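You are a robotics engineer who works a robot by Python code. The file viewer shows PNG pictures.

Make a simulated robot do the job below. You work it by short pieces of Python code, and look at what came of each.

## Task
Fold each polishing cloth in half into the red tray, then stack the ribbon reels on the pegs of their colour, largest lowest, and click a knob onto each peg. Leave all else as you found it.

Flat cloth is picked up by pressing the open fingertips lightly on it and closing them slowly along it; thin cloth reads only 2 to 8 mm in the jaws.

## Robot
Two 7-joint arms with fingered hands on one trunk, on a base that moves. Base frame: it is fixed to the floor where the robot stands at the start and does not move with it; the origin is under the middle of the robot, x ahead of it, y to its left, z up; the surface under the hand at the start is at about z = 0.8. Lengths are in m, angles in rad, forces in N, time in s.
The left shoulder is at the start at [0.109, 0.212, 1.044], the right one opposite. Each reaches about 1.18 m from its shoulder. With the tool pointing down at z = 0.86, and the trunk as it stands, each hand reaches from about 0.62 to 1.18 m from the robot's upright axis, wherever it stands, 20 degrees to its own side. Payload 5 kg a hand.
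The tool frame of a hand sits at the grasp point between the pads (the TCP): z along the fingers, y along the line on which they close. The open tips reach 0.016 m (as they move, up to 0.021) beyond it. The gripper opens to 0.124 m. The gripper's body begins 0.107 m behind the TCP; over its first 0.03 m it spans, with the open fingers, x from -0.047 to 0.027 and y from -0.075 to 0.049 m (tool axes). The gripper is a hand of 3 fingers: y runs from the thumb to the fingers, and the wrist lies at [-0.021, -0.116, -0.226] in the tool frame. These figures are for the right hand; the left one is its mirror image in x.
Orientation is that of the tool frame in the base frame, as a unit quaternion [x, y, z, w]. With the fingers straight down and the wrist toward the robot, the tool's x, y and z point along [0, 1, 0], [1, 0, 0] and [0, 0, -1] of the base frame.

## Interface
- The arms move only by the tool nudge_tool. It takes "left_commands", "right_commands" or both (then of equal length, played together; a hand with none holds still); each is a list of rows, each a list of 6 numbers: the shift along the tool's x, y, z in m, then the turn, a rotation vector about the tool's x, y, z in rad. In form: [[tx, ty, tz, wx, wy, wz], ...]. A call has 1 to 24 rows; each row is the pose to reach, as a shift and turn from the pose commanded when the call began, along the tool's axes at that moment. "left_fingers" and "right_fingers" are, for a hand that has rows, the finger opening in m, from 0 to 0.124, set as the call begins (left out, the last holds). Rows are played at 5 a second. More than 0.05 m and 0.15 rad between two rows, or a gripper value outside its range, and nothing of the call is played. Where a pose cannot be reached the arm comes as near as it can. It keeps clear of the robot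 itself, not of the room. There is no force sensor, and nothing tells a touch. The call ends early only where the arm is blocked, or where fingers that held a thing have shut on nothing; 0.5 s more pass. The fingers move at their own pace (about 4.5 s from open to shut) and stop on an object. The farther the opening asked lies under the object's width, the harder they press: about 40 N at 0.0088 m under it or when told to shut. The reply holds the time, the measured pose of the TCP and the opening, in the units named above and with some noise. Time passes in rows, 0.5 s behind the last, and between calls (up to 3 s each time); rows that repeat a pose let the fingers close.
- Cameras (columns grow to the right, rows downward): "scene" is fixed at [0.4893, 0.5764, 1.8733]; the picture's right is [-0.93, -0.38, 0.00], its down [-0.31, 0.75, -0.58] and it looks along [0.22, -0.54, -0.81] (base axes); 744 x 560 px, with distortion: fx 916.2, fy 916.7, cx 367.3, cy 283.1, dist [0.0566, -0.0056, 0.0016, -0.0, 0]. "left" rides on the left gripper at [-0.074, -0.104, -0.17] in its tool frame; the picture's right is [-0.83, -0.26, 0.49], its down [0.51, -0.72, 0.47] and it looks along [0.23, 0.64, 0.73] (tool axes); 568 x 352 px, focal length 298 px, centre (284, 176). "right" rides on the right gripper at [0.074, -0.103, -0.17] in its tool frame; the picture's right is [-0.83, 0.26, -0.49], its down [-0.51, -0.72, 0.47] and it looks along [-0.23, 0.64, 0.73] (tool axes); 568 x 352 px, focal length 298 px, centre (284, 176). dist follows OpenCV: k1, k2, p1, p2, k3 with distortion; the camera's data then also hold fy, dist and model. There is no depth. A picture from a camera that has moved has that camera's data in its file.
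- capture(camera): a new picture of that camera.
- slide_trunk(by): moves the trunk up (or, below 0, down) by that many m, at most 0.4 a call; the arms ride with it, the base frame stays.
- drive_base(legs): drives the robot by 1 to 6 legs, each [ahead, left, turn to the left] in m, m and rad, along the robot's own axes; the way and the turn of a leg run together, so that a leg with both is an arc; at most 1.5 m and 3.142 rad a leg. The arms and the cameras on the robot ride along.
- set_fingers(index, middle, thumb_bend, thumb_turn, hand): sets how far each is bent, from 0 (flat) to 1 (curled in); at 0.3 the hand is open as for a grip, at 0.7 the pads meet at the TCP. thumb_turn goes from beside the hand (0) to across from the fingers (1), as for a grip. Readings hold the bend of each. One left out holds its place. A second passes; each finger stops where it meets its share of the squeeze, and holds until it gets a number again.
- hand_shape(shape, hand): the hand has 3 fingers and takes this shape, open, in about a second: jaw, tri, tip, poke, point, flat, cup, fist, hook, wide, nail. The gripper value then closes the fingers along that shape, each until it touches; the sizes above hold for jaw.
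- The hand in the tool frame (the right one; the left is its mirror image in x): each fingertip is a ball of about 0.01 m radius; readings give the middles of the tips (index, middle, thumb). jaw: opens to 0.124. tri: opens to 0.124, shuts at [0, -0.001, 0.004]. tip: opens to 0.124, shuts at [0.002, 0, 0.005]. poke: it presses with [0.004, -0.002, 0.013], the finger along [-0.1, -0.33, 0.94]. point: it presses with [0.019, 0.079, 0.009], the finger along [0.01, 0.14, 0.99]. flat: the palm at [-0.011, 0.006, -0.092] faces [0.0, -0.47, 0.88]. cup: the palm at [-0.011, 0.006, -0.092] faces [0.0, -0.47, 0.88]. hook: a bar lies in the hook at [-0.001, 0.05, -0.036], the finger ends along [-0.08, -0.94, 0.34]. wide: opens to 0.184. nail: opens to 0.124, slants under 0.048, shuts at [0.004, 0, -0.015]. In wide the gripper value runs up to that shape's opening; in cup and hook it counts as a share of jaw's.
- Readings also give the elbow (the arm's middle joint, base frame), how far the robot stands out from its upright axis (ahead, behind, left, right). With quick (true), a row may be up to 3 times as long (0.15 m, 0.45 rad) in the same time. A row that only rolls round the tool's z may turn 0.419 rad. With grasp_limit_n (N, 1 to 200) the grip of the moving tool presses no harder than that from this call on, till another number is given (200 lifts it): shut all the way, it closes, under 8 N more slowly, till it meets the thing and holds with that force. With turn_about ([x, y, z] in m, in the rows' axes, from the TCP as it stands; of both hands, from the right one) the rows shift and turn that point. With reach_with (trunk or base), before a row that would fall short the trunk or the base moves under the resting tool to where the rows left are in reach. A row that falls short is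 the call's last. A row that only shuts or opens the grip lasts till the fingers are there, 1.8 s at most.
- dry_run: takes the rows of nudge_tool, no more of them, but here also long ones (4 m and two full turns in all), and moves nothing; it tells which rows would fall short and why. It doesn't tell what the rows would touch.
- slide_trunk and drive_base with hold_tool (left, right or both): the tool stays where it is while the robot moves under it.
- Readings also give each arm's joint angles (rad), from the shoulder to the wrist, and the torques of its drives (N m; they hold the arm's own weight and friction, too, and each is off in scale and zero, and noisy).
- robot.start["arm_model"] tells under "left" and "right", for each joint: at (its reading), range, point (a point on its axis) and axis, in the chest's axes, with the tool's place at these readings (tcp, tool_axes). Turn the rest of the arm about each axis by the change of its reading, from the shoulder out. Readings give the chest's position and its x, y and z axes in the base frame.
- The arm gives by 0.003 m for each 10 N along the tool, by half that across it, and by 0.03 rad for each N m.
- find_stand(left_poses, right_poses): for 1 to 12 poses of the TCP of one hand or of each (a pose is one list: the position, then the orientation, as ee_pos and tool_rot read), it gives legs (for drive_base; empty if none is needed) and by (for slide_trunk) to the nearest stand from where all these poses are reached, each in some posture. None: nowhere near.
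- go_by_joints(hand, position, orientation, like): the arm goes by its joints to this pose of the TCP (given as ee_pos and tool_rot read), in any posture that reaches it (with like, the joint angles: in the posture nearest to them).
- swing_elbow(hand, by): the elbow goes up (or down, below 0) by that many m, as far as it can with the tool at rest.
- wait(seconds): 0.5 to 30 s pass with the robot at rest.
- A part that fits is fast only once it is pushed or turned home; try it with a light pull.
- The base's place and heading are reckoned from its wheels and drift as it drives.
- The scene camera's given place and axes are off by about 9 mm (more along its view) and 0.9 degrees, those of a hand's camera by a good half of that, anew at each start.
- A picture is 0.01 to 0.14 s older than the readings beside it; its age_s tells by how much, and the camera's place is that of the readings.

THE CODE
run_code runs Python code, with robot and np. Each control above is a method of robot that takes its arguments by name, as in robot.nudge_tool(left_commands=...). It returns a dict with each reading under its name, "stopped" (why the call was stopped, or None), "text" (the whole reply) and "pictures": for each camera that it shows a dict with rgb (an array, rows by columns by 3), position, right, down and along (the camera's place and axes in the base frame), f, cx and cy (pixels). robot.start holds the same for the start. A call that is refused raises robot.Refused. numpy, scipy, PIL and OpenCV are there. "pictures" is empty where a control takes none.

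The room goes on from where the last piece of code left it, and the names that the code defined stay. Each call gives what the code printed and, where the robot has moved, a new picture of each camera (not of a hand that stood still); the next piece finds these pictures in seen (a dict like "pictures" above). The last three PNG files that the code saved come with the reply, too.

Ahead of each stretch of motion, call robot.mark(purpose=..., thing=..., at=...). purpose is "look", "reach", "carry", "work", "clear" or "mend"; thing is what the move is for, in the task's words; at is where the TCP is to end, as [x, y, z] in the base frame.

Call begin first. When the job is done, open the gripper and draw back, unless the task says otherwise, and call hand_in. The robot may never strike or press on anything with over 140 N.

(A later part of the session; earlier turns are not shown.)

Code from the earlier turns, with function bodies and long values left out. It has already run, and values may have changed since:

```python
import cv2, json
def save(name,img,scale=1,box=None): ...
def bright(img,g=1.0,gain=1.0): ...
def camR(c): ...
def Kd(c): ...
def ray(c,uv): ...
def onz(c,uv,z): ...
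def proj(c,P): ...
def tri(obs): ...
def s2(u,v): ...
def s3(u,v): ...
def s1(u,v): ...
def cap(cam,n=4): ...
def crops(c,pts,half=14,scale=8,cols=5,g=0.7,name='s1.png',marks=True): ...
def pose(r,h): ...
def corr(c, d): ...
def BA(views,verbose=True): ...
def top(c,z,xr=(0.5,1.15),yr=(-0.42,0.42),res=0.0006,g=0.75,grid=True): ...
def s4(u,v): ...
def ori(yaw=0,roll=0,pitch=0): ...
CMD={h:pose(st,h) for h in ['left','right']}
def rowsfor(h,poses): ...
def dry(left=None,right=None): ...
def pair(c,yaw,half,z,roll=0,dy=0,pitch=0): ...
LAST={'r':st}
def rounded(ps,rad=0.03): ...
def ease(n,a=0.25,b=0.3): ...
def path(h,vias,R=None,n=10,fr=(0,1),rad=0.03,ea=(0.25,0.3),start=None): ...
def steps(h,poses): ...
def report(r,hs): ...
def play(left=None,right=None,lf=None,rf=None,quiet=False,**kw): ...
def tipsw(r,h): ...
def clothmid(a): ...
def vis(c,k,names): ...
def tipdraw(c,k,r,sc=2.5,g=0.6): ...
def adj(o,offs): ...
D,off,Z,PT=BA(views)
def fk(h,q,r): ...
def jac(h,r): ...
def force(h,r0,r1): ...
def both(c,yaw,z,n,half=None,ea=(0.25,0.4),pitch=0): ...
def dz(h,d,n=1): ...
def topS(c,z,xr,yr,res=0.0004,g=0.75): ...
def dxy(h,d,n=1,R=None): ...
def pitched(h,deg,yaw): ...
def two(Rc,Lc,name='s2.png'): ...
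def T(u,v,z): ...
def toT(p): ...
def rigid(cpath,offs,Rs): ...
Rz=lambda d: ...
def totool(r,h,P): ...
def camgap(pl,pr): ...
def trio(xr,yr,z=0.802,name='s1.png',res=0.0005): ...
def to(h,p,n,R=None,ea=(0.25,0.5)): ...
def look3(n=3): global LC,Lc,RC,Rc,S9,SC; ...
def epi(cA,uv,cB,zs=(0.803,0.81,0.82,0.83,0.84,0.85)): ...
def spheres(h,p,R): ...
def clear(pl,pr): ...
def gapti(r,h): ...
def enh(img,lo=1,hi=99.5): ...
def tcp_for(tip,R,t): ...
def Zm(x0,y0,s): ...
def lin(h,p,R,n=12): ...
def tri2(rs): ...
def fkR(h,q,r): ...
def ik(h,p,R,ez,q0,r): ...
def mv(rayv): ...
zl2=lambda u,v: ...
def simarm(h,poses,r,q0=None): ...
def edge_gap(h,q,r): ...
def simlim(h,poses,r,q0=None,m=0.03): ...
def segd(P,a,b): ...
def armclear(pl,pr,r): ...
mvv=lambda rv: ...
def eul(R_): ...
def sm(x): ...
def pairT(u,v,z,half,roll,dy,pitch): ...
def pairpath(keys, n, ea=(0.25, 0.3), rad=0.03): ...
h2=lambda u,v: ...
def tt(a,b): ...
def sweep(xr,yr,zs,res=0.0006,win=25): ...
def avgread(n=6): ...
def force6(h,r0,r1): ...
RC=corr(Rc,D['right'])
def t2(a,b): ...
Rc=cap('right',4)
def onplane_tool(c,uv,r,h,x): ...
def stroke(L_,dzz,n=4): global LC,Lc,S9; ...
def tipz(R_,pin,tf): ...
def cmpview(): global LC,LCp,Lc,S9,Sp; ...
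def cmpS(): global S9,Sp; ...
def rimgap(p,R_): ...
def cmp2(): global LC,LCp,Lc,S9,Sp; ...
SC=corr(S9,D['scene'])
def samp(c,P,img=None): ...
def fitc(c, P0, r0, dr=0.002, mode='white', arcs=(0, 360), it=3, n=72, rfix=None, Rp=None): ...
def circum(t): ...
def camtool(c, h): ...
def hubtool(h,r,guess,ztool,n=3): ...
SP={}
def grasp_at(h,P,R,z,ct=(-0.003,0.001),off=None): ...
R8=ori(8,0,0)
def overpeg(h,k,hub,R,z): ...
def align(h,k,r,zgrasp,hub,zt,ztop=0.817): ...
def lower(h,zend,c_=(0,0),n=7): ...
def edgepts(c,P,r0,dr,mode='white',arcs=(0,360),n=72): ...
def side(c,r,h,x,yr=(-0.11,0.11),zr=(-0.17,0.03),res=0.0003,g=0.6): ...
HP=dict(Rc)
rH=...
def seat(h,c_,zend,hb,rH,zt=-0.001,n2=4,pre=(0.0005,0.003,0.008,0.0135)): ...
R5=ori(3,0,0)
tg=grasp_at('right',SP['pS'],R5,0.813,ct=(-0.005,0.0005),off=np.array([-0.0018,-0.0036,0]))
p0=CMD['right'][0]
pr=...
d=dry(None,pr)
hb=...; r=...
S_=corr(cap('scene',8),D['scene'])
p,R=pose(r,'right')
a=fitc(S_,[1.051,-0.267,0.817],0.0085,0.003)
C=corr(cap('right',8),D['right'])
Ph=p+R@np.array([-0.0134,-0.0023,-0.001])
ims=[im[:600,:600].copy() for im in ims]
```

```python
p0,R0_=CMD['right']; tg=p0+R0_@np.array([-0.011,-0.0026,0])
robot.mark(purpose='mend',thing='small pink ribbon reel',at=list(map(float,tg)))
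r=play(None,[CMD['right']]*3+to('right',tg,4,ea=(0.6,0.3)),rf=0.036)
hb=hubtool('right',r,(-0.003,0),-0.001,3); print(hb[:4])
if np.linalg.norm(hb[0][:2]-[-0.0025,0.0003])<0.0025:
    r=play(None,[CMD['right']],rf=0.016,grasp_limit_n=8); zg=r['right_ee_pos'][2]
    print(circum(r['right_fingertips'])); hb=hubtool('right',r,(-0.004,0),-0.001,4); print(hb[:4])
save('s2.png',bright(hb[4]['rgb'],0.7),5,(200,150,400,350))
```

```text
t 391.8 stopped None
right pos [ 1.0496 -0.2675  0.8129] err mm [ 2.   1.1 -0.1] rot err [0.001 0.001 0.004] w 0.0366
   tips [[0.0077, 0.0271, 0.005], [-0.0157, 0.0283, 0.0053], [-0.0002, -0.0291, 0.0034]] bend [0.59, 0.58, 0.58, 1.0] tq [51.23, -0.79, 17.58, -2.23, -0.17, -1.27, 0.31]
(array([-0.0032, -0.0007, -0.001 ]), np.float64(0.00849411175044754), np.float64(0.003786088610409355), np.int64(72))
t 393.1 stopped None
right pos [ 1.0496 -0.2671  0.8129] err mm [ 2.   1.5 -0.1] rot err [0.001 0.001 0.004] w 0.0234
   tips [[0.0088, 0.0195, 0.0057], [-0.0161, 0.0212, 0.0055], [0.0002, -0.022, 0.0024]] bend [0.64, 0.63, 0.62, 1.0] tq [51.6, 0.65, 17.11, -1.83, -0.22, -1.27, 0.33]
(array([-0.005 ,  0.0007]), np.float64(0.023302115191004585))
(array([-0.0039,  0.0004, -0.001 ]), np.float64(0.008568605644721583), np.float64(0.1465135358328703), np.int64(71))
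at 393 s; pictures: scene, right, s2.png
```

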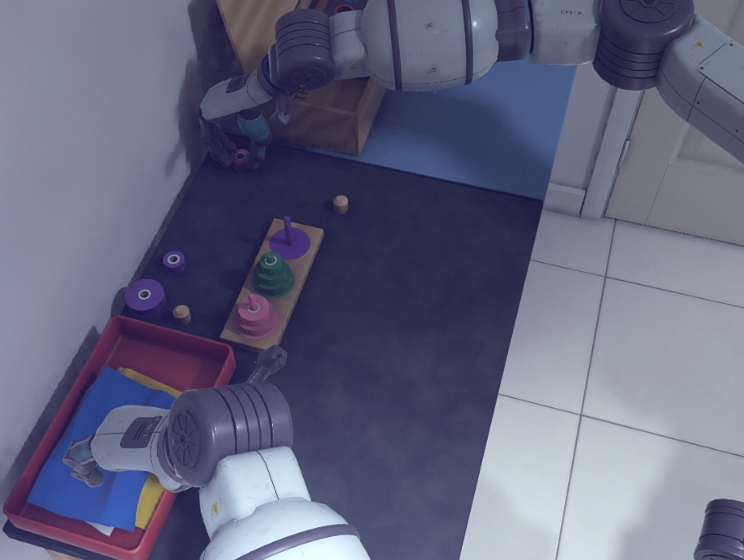

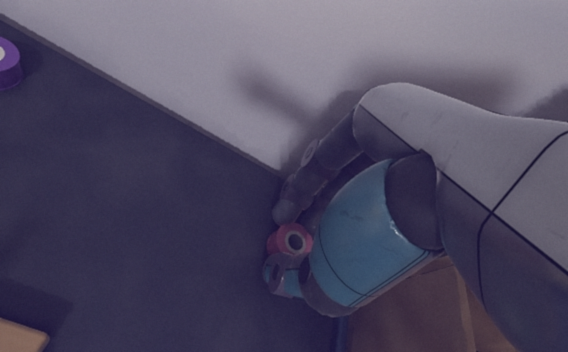

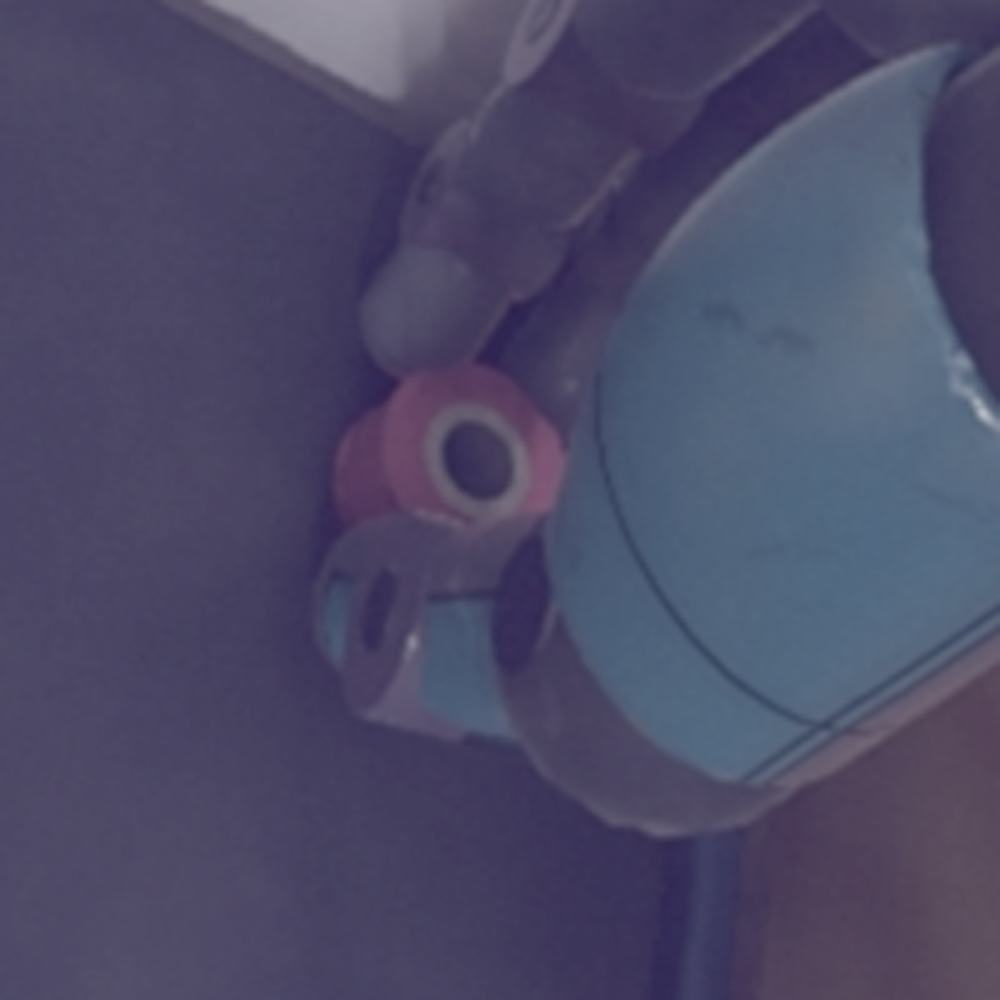

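```python
hub=hb[0][:2]; tg=overpeg('right','p',hub,R8,0.896); p0=CMD['right'][0]
pr=path('right',[[p0[0],p0[1],0.85],[p0[0]-0.008,p0[1]+0.014,0.909],[tg[0]+0.013,tg[1]-0.02,0.908],tg],R8,n=17,fr=(0.25,0.85),rad=0.04,ea=(0.3,0.35))
print(steps('right',pr))
robot.mark(purpose='carry',thing='small pink ribbon reel',at=[float(tg[0]),float(tg[1]),0.864])
r=play(None,pr); rH=r
S_,hb=align('right','p',r,zg,hub,-0.001)
save('s2.png',bright(hb[4]['rgb'],0.7),5,(150,150,400,350))
```

```text
(np.float64(0.03263389069504773), 0.012330802300677473)
t 396.9 stopped None
right pos [0.8929 0.0021 0.8956] err mm [ 0.9  1.9 -0.4] rot err [ 0.004 -0.001  0.003] w 0.0218
   tips [[0.0088, 0.0195, 0.0057], [-0.0161, 0.0212, 0.0055], [0.0002, -0.022, 0.0024]] bend [0.64, 0.63, 0.63, 1.0] tq [47.33, 1.88, 20.3, -4.53, -0.74, -0.74, 0.3]
scene hub-peg mm [-0.2  0.7] r 0.0084 e 0.15 72
hub in tool [-0.0039  0.     -0.001 ] 0.0085 0.13 72
told hub - scene peg mm [ 1.3 -0.1]
at 397 s; pictures: scene, right, s2.png
```

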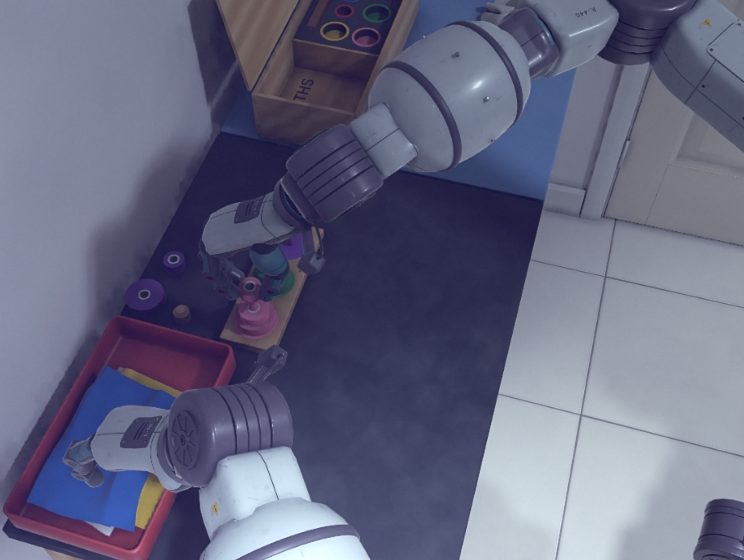

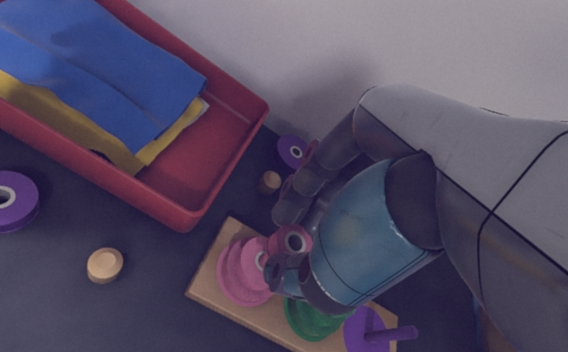

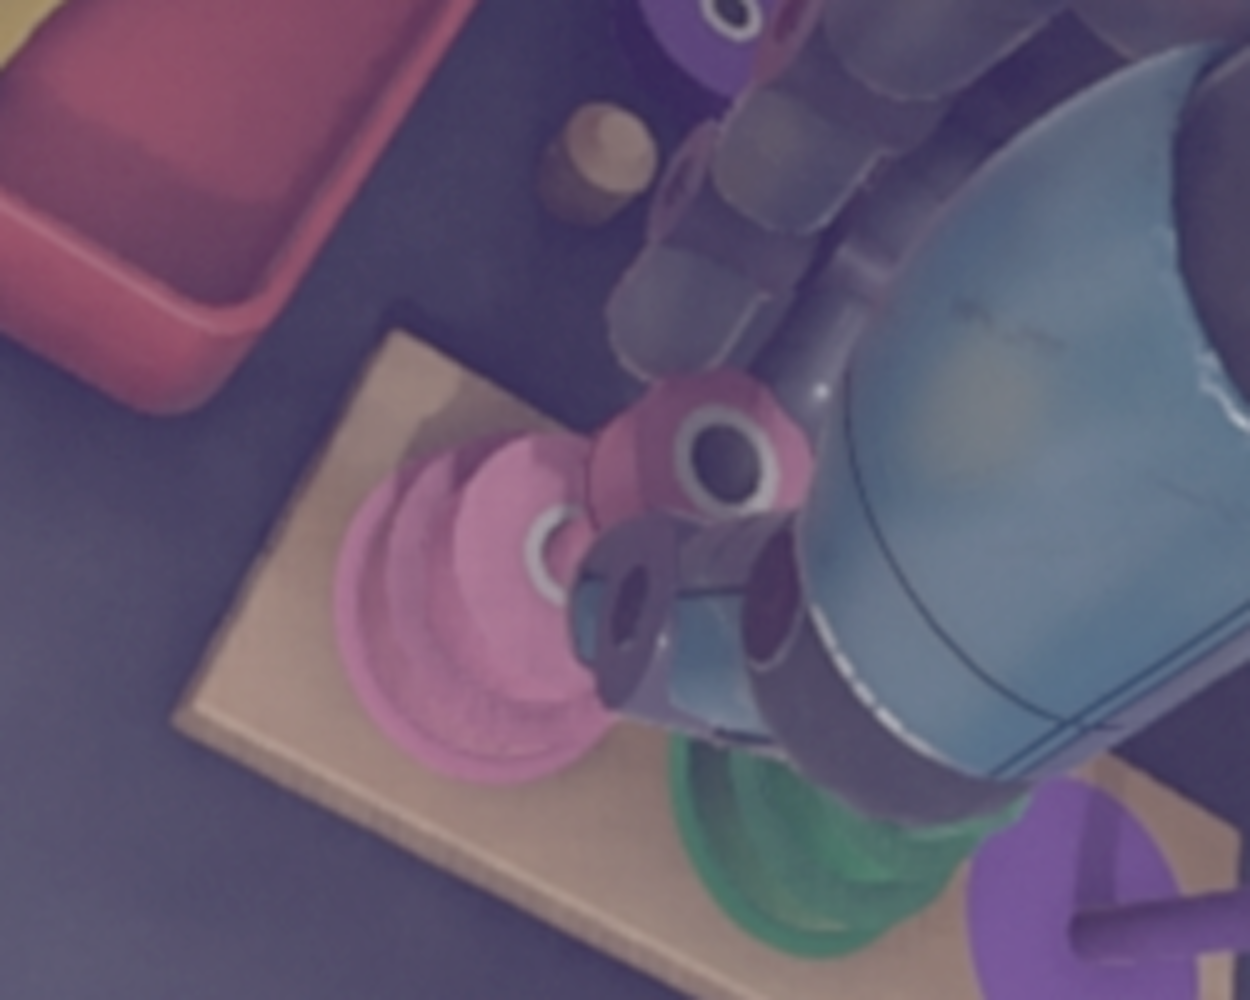

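```python
pr=lower('right',0.864,(0.0,-0.0001),6); print([round(float(q[0][2]),4) for q in pr])
r=play(None,pr)
h1=hubtool('right',r,hub,-0.001); print(h1[:4], force('right',rH,r).round(1))
save('s2.png',bright(h1[4]['rgb'],0.7),5,(150,150,400,350))
C=corr(HP,D['right'])
save('s1.png',np.hstack([top(C,0.814,(0.93,1.13),(-0.1,0.12),0.0003,0.7),top(C,0.843,(0.93,1.13),(-0.1,0.12),0.0003,0.7)]))
print(robot.start['left_ee_pos'],robot.start['left_tool_rot'],robot.start['right_ee_pos'],robot.start['right_tool_rot'])
```

```text
[0.8944, 0.8904, 0.8838, 0.8748, 0.867, 0.864]
t 398.4 stopped None
right pos [0.8928 0.0013 0.8636] err mm [ 0.8  1.2 -0.4] rot err [ 0.004 -0.001  0.003] w 0.0218
   tips [[0.0088, 0.0195, 0.0057], [-0.0161, 0.0212, 0.0055], [0.0002, -0.022, 0.0024]] bend [0.64, 0.63, 0.63, 1.0] tq [47.12, 0.65, 20.22, -3.41, -0.9, -0.83, 0.36]
(array([-0.0038,  0.0003, -0.001 ]), np.float64(0.00856753592488652), np.float64(0.16201546199070932), np.int64(64)) [-0.  -1.1  0.4]
[0.5935, 0.226, 0.9506] [0.706, 0.708, -0.003, -0.002] [0.5981, -0.2792, 0.9592] [0.708, 0.706, -0.002, 0.0]
at 398 s; pictures: scene, right, s2.png, s1.png
```

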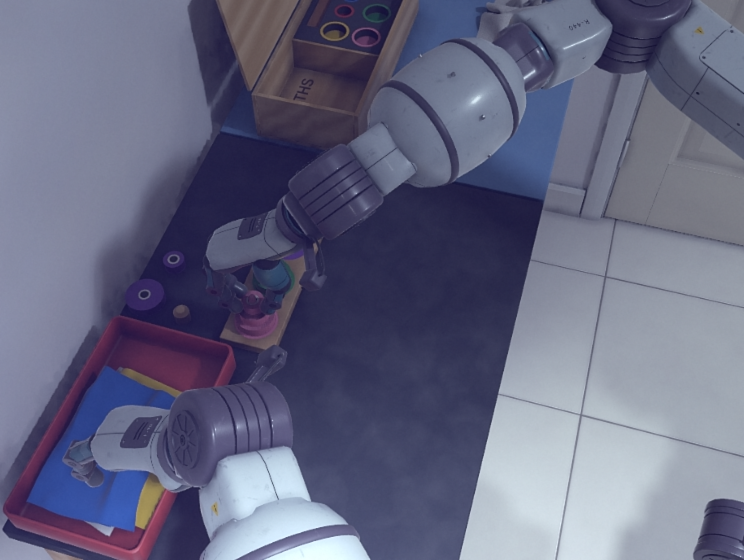

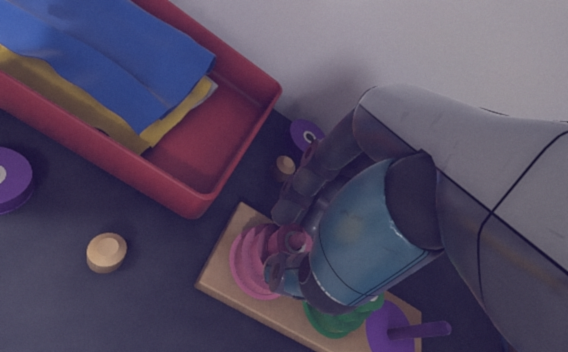

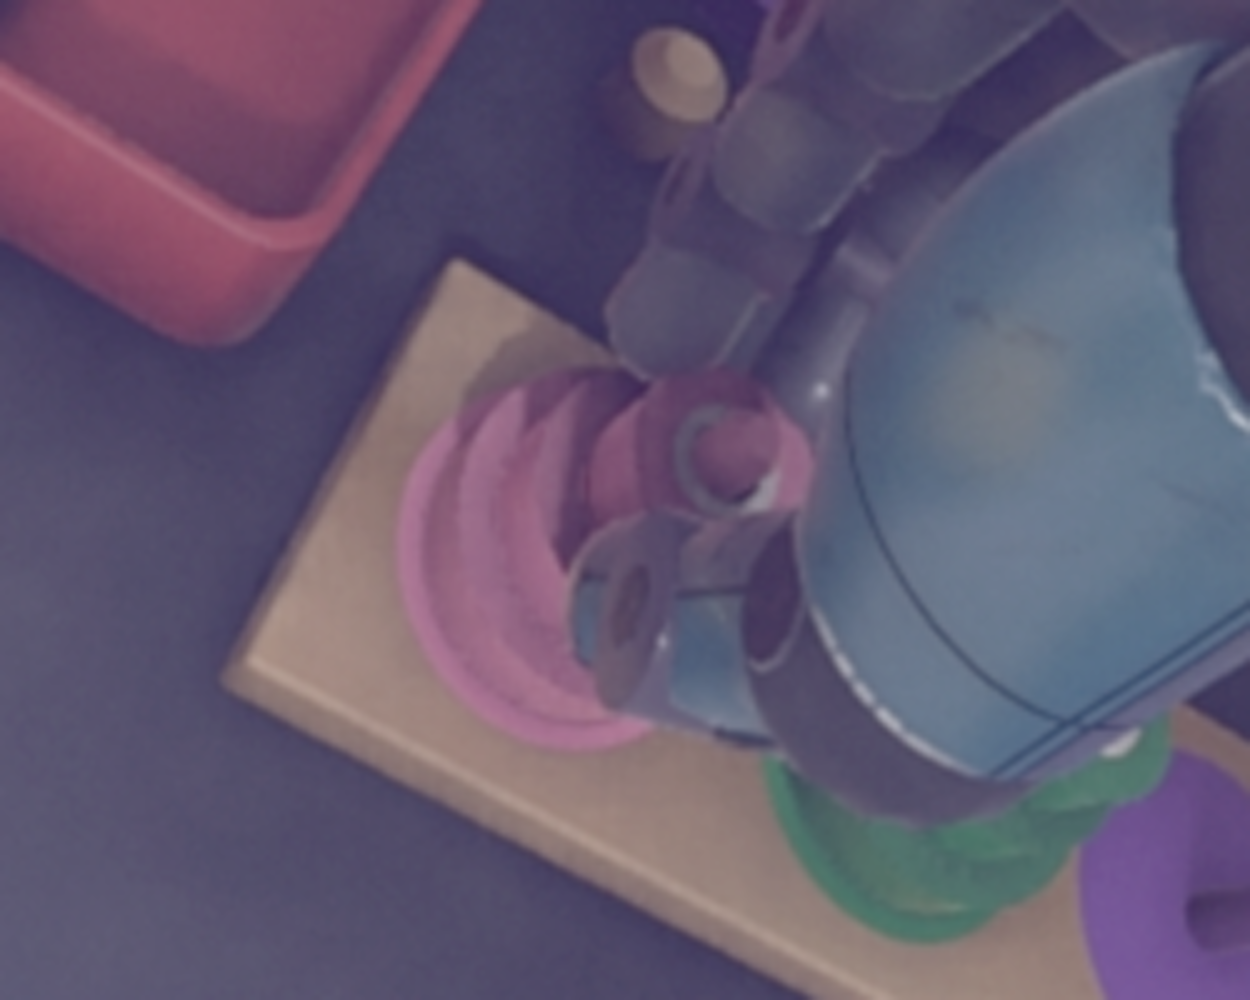

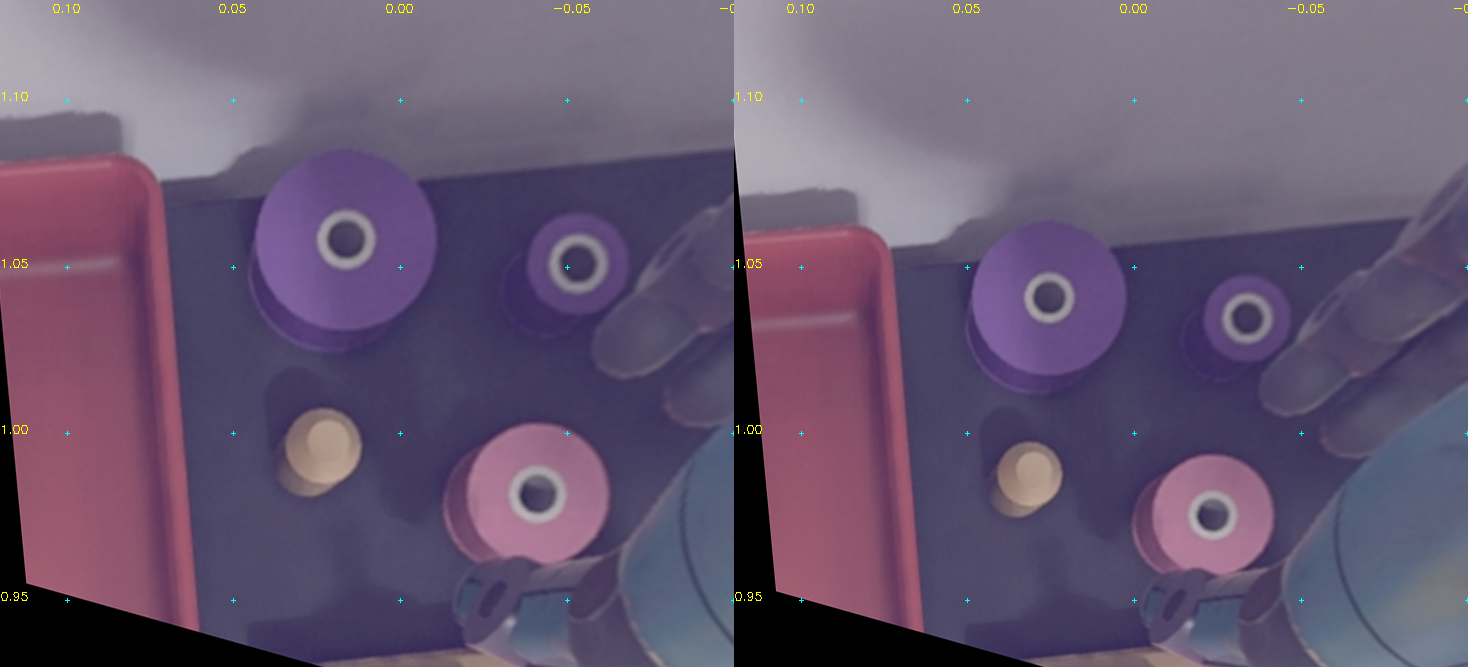

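```python
Rd=ori(20,-6,-6); TI=np.array([0.0082,0.0268,0.005])
tip=np.array([1.0563,0.0147,0.834]); tg=tcp_for(tip,Rd,TI); p0=CMD['right'][0]; print(tg,[ (tg+Rd@np.array(t)).round(4) for t in [(-0.016,0.027,0.005),(0,-0.028,0.0034),(-0.028,0.059,-0.044),(-0.047,0.049,-0.107),(0.031,0.05,-0.05)]])
pr=[CMD['right']]+path('right',[[p0[0],p0[1],0.906],[tg[0]-0.03,tg[1],0.9],tg+[-0.003,0,0.02],tg],Rd,n=13,fr=(0.2,0.8),rad=0.025,ea=(0.3,0.4))
pl=path('left',[[0.62,0.39,0.98]],ori(5,0,0),n=14,ea=(0.3,0.35))
print(steps('right',pr),steps('left',pl),clear(pl,pr)); d=dry(pl,pr); print(d); print(np.array([np.r_[q[0],q[0]+q[1]@[0,-0.028,0.004]] for q in pr]).round(3))
r_=LAST['r']; ql=simlim('left',pl,r_); print(ql[-1].round(2),[float(edge_gap('left',q,r_)) for q in ql],fk('left',ql[-1],r_)[1][3]); print(simlim('right',pr,r_)[-1].round(2))
```

```text
[ 1.0335 -0.002   0.837 ] [array([ 1.0647, -0.0078,  0.8366]), array([ 1.0079, -0.0121,  0.8307]), array([ 1.092 , -0.0048,  0.8896]), array([ 1.0808, -0.0222,  0.9529]), array([1.0628, 0.0475, 0.8884])]
(np.float64(0.02419152012099875), 0.049981827929270375) (np.float64(0.02632721821304692), 2.0984830183616236e-16) (np.float64(0.1268), 0, 0, 0)
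every row is in reach
left fingertips at the last pose, as now bent (base frame): [[0.692, 0.388, 0.976], [0.69, 0.413, 0.975], [0.547, 0.385, 0.977]]
right fingertips at the last pose, as now bent (base frame): [[1.05, 0.015, 0.833], [1.06, -0.008, 0.836], [1.015, -0.008, 0.832]]
[[ 0.892  0.     0.864  0.864 -0.004  0.86 ]
 [ 0.892  0.     0.868  0.864 -0.004  0.864]
 [ 0.892  0.     0.879  0.864 -0.004  0.875]
 [ 0.895  0.     0.894  0.867 -0.004  0.89 ]
 [ 0.913 -0.     0.905  0.885 -0.005  0.9  ]
 [ 0.937 -0.001  0.904  0.909 -0.006  0.899]
 [ 0.961 -0.001  0.902  0.934 -0.008  0.897]
 [ 0.985 -0.002  0.901  0.959 -0.01   0.895]
 [ 1.007 -0.002  0.891  0.981 -0.011  0.884]
 [ 1.02  -0.002  0.874  0.994 -0.012  0.867]
 [ 1.027 -0.002  0.859  1.002 -0.012  0.853]
 [ 1.032 -0.002  0.848  1.006 -0.012  0.841]
 [ 1.033 -0.002  0.84   1.007 -0.012  0.833]
 [ 1.033 -0.002  0.837  1.008 -0.012  0.83 ]]
[ 2.54  1.47 -1.47  2.24  1.35 -1.44  0.86] [0.343, 0.345, 0.349, 0.354, 0.359, 0.365, 0.371, 0.377, 0.384, 0.392, 0.398, 0.403, 0.407, 0.408] [0.1894 0.6838 1.0705]
[ 2.37  0.34 -1.78  1.16 -1.9   0.85 -2.52]
at 398 s; pictures: scene
```

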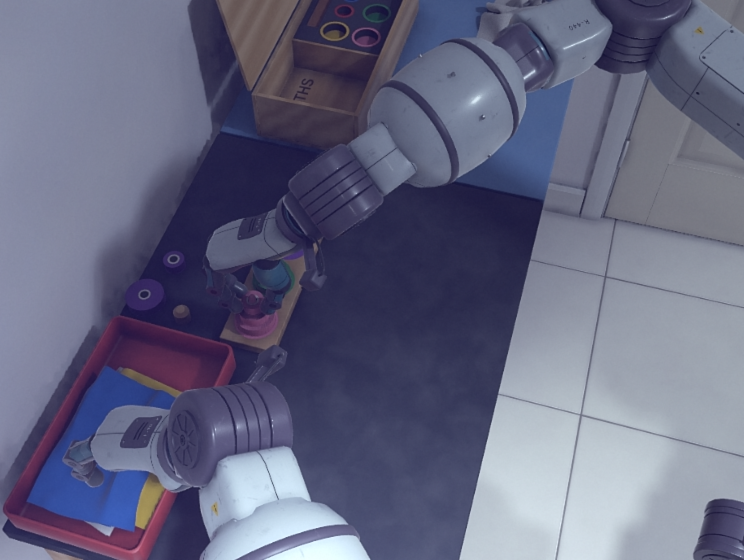

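```python
print(robot.start['left_elbow'],robot.start['left_joint angles'],robot.start['stands out'],LAST['r']['left_elbow'],LAST['r']['stands out'])
Rv=ori(-15,0,0); pv=(np.array([0.833,0.18,0.813]),Rv)
for P in [(0.62,0.39,0.98),(0.68,0.37,0.99),(0.72,0.40,0.98),(0.78,0.44,0.97)]:
    pl_=path('left',[list(P)],ori(5,0,0),n=8); q=simlim('left',pl_,r_)[-1]
    print(P,fk('left',q,r_)[1][3].round(2),clear([pl_[-1]]*2,[pv,(pv[0]+[0,0,0.09],Rv)]),clear([pl_[-1]]*2,[(pv[0],R8),(pv[0]+[0,0,0.09],R8)]))
save('s1.png',np.vstack([bright(robot.start['pictures']['left']['rgb'],0.6),bright(cap('left',3)['rgb'],0.6)]),2)
```

```text
[0.359, 0.6121, 0.9552] [1.792, 1.035, -0.667, 2.416, 1.169, -1.845, 1.089] [0.69, 0.3, 0.7, 0.72] [0.401, 0.5889, 1.0938] [0.96, 0.3, 0.67, 0.49]
(0.62, 0.39, 0.98) [0.19 0.68 1.07] (np.float64(0.1083), 1, 5, 0) (np.float64(0.1229), 1, 5, 0)
(0.68, 0.37, 0.99) [0.25 0.67 1.09] (np.float64(0.0566), 1, 5, 0) (np.float64(0.086), 1, 5, 0)
(0.72, 0.4, 0.98) [0.26 0.67 1.09] (np.float64(0.0726), 1, 5, 0) (np.float64(0.1077), 1, 0, 0)
(0.78, 0.44, 0.97) [0.29 0.66 1.09] (np.float64(0.0843), 1, 0, 0) (np.float64(0.1009), 1, 0, 0)
at 398 s; pictures: s1.png
```

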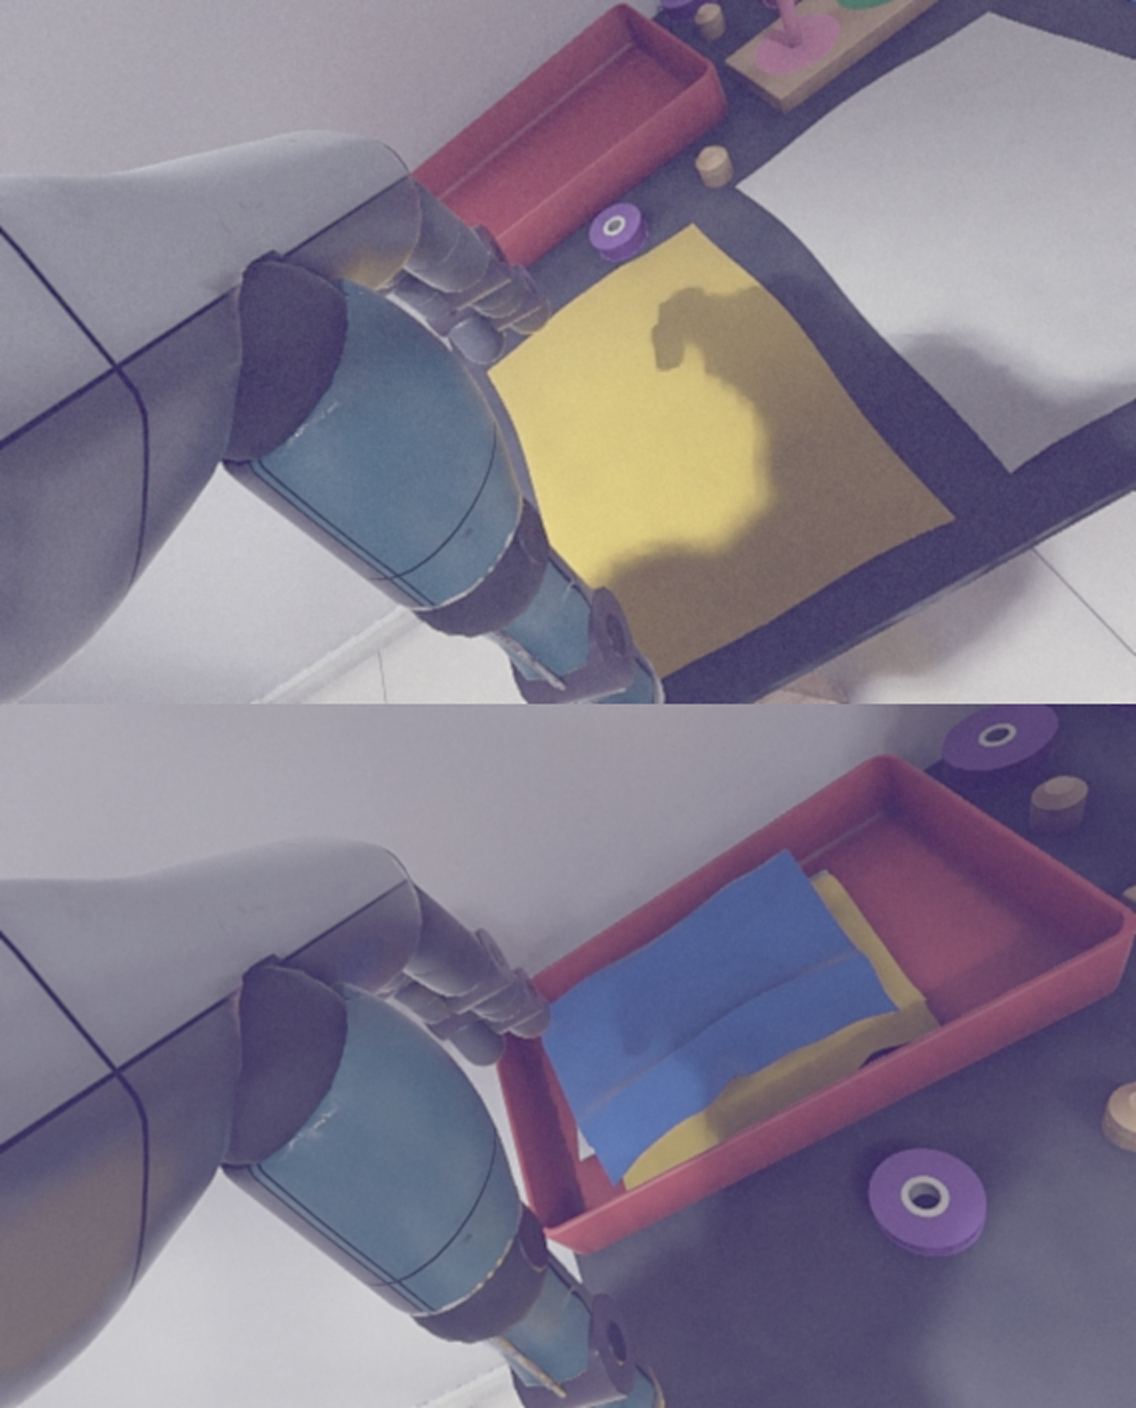

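```python
pl=path('left',[[0.68,0.39,0.98]],ori(5,0,0),n=14,ea=(0.3,0.35))
robot.mark(purpose='reach',thing='large purple ribbon reel',at=[float(tg[0]),float(tg[1]),0.824])
r=play(pl,pr,rf=0.034); rH=r
look3(4); p,R=pose(r,'right'); tw=tipsw(r,'right'); print(tw.round(4))
a=fitc(RC,[1.0578,0.016,0.814],0.0085,0.003); print(a)
a2=fitc(RC,[1.0578,0.016,0.814],0.0265,0.003,'any',arcs=(60,200)); print(a2)
save('s2.png',tipdraw(Rc,'right',r,2.5,0.7)); save('s1.png',top(SC,0.817,(0.78,1.13),(-0.2,0.36),0.0004,0.8))
```

```text
t 401.6 stopped None
left pos [0.6802 0.3912 0.9793] err mm [ 0.2  1.2 -0.7] rot err [ 0.    -0.003  0.003] w 0.1237
   tips [[-0.009, 0.0712, 0.0038], [0.0161, 0.0724, 0.0054], [0.0008, -0.0737, 0.002]] bend [0.3, 0.3, 0.3, 0.97] tq [23.91, -6.54, 20.23, -2.21, -0.72, 0.79, -0.03]
right pos [ 1.0346 -0.0004  0.8371] err mm [1.1 1.6 0.1] rot err [ 0.001 -0.001  0.005] w 0.034
   tips [[0.0084, 0.0256, 0.0055], [-0.0152, 0.0269, 0.005], [-0.0004, -0.0268, 0.0036]] bend [0.59, 0.59, 0.59, 1.0] tq [52.85, 1.57, 18.21, -3.35, -0.46, -1.37, 0.34]
[[ 1.0562  0.0162  0.8335]
 [ 1.0655 -0.0053  0.8366]
 [ 1.0103 -0.0105  0.8307]]
(array([1.0565, 0.016 , 0.814 ]), np.float64(0.008595852812939295), np.float64(0.007982141666942194), np.int64(72))
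(array([1.0565, 0.0159, 0.814 ]), np.float64(0.02701847082078618), np.float64(0.020215958591252026), np.int64(69))
at 402 s; pictures: scene, right, left, s2.png, s1.png
```

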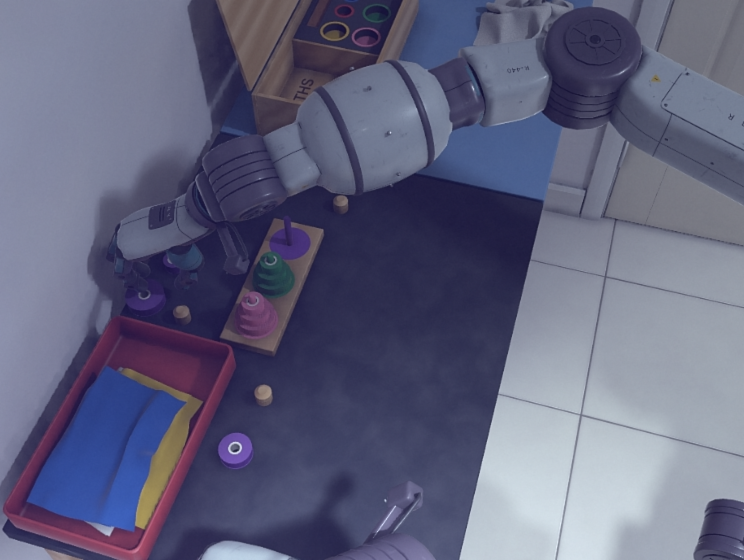

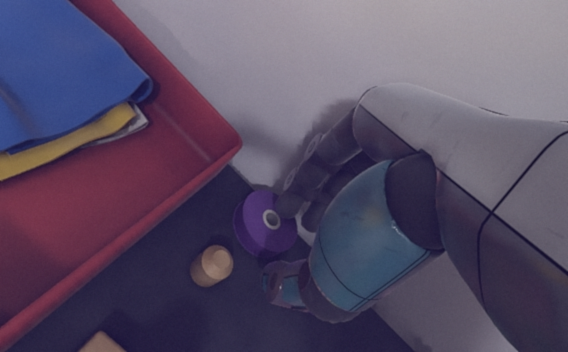

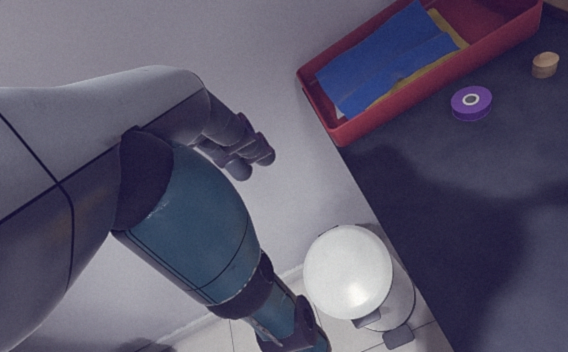

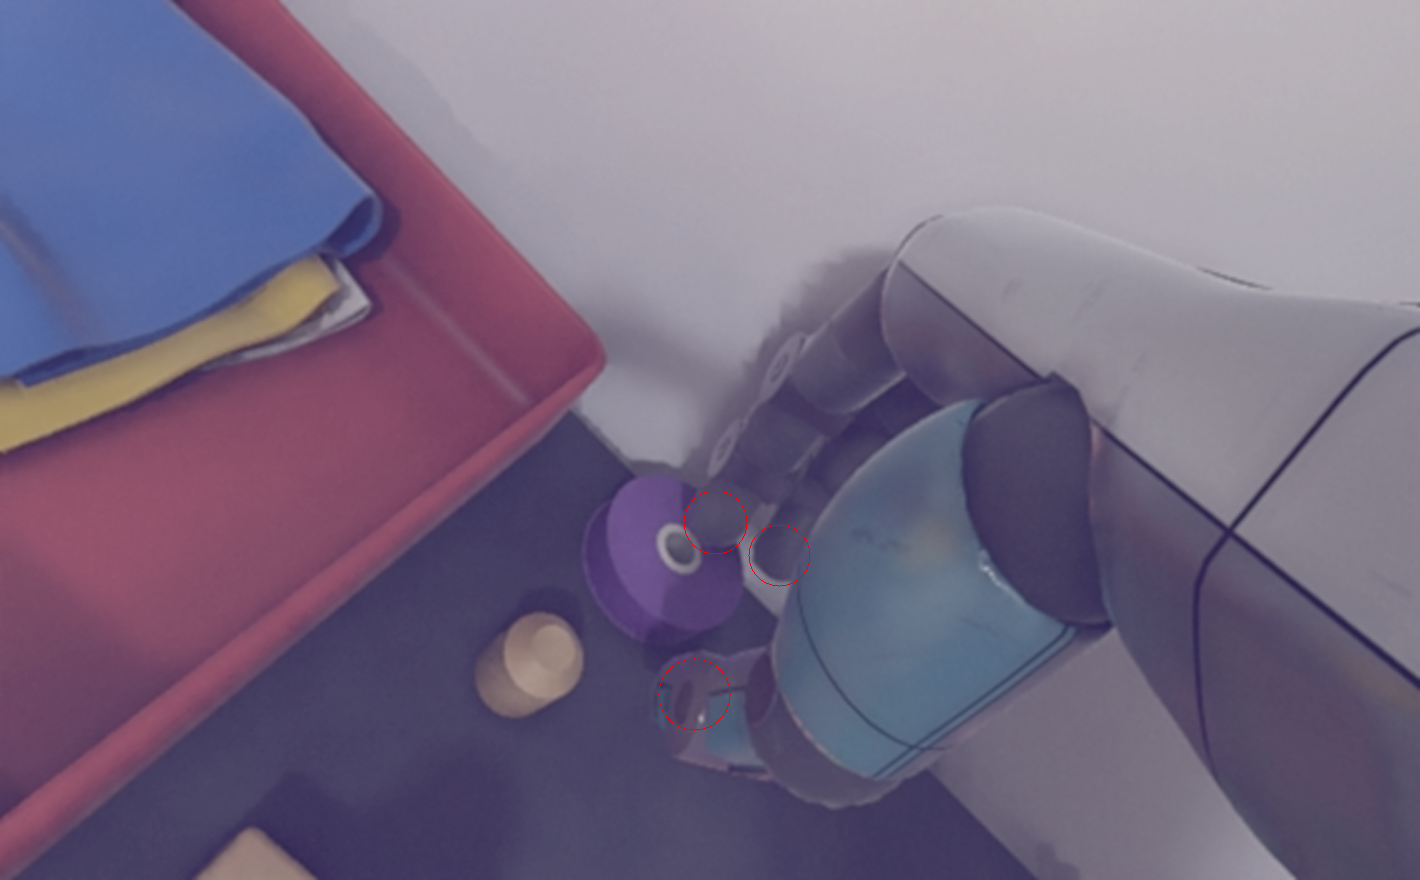

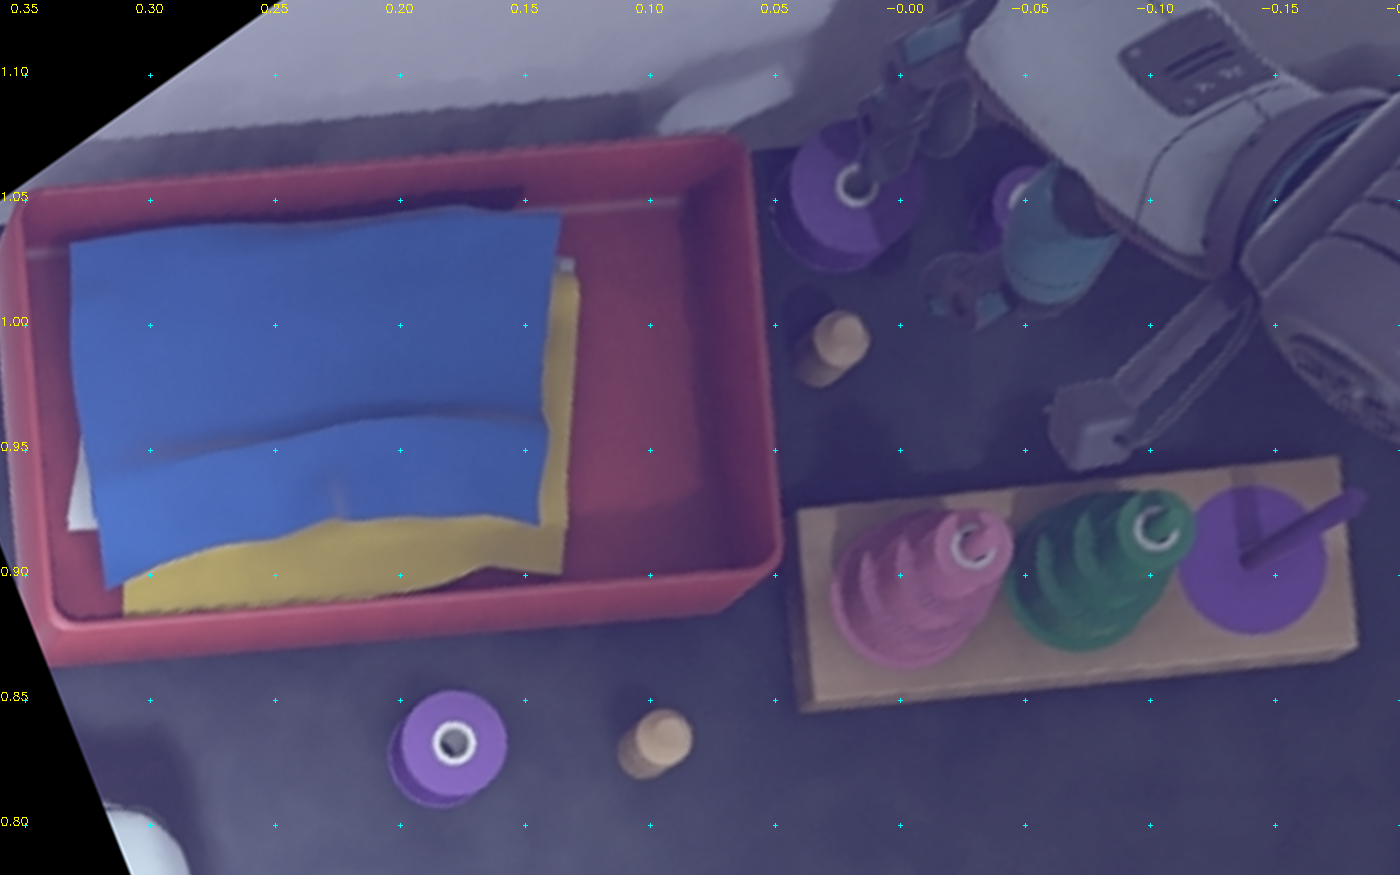

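```python
p0,R0_=CMD['right']
r=play(None,to('right',p0+[0,0,-0.0127],3,ea=(0.2,0.7))); print(force('right',rH,r).round(1),tipsw(r,'right').round(4))
Rc=cap('right',4); save('s2.png',bright(Rc['rgb'],0.55),6,(190,150,350,320))
```

```text
t 402.5 stopped None
right pos [ 1.0346 -0.0005  0.8247] err mm [1.1 1.5 0.4] rot err [ 0.    -0.003  0.005] w 0.034
   tips [[0.0084, 0.0256, 0.0055], [-0.0152, 0.0269, 0.005], [-0.0004, -0.0268, 0.0036]] bend [0.59, 0.59, 0.59, 1.0] tq [52.32, 2.14, 17.64, -2.51, -0.52, -1.29, 0.38]
[0.4 0.3 0.5] [[ 1.0562  0.0161  0.8211]
 [ 1.0655 -0.0054  0.8242]
 [ 1.0103 -0.0106  0.8183]]
at 403 s; pictures: scene, right, s2.png
```

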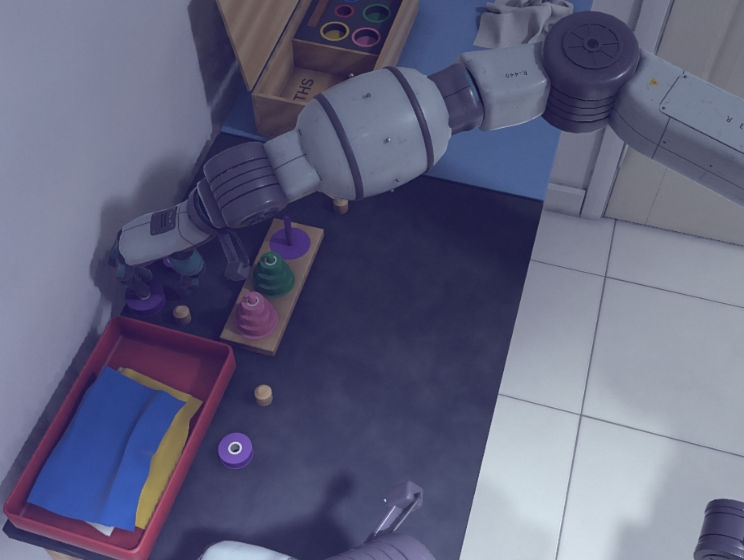

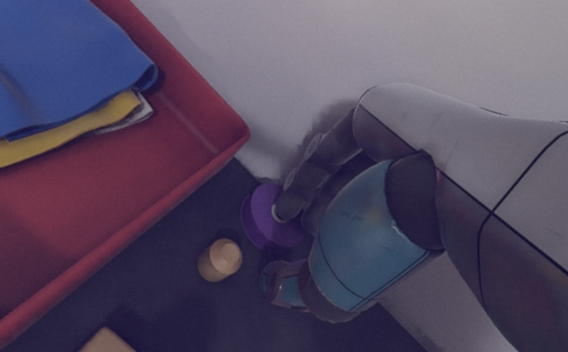

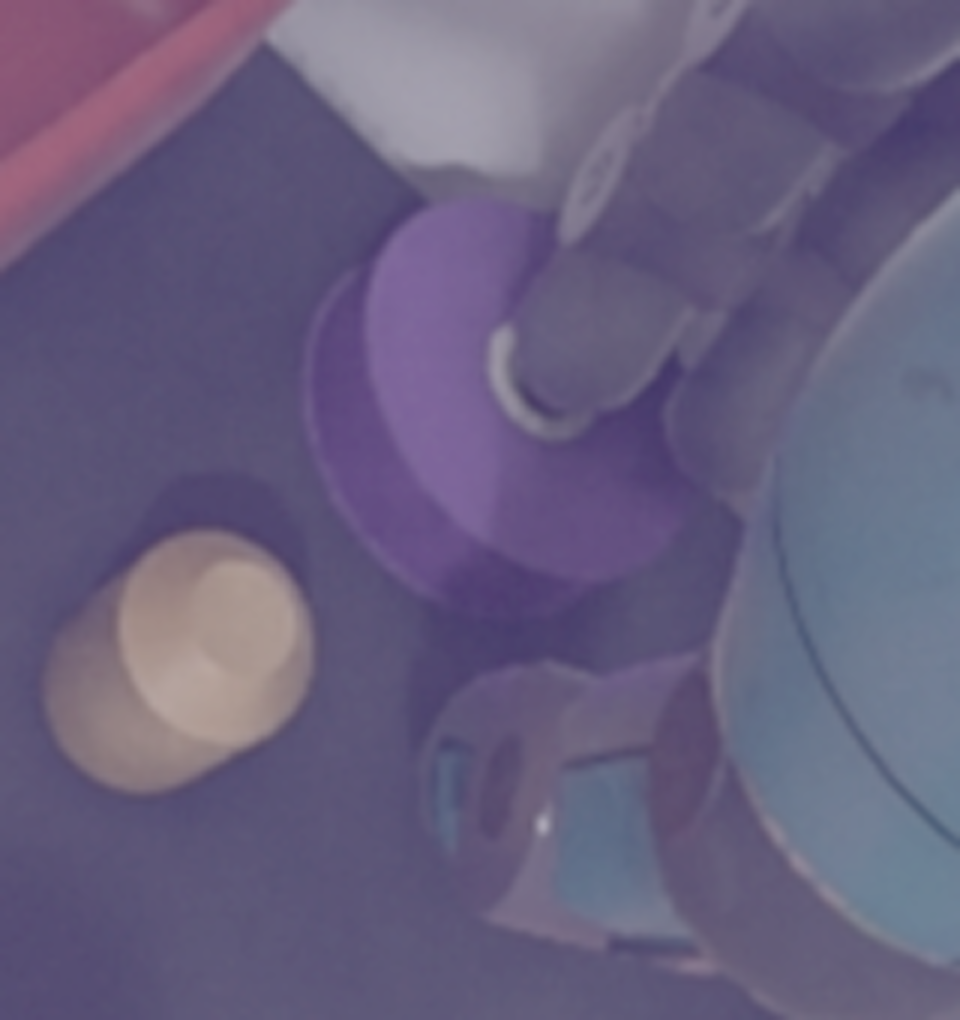

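```python
KP=dict(Rc); KPr=r
p0,R0_=CMD['right']; p1=p0+[0,0,-0.001]; p2=p1+0.05*np.array([-0.783,-0.623,0])
robot.mark(purpose='work',thing='large purple ribbon reel',at=list(map(float,p2)))
pr=[(p1,R0_)]+path('right',[p2],n=7,start=(p1,R0_),ea=(0.35,0.35))
r=play(None,pr); print(force('right',rH,r).round(1),tipsw(r,'right').round(4))
look3(4); save('s2.png',bright(Rc['rgb'],0.55),4,(120,110,380,330))
a2=fitc(RC,[1.0175,-0.015,0.814],0.0268,0.003,'any',arcs=(40,220)); print(a2)
save('s1.png',top(SC,0.817,(0.88,1.13),(-0.15,0.1),0.0003,0.7))
```

```text
t 404.6 stopped None
right pos [ 0.9952 -0.0313  0.8241] err mm [0.9 1.9 0.8] rot err [ 0.002 -0.004  0.005] w 0.035
   tips [[0.0096, 0.0261, 0.0047], [-0.0152, 0.0269, 0.005], [-0.0004, -0.0268, 0.0036]] bend [0.59, 0.59, 0.59, 1.0] tq [48.18, 1.39, 18.04, -2.99, -0.33, -0.5, 0.26]
[1.  0.5 3.7] [[ 1.0168 -0.0134  0.8213]
 [ 1.0261 -0.0362  0.8237]
 [ 0.9709 -0.0414  0.8177]]
(array([ 1.016, -0.015,  0.814]), np.float64(0.025677447999660798), np.float64(1.4942137182525697), np.int64(57))
at 405 s; pictures: scene, right, s2.png, s1.png
```

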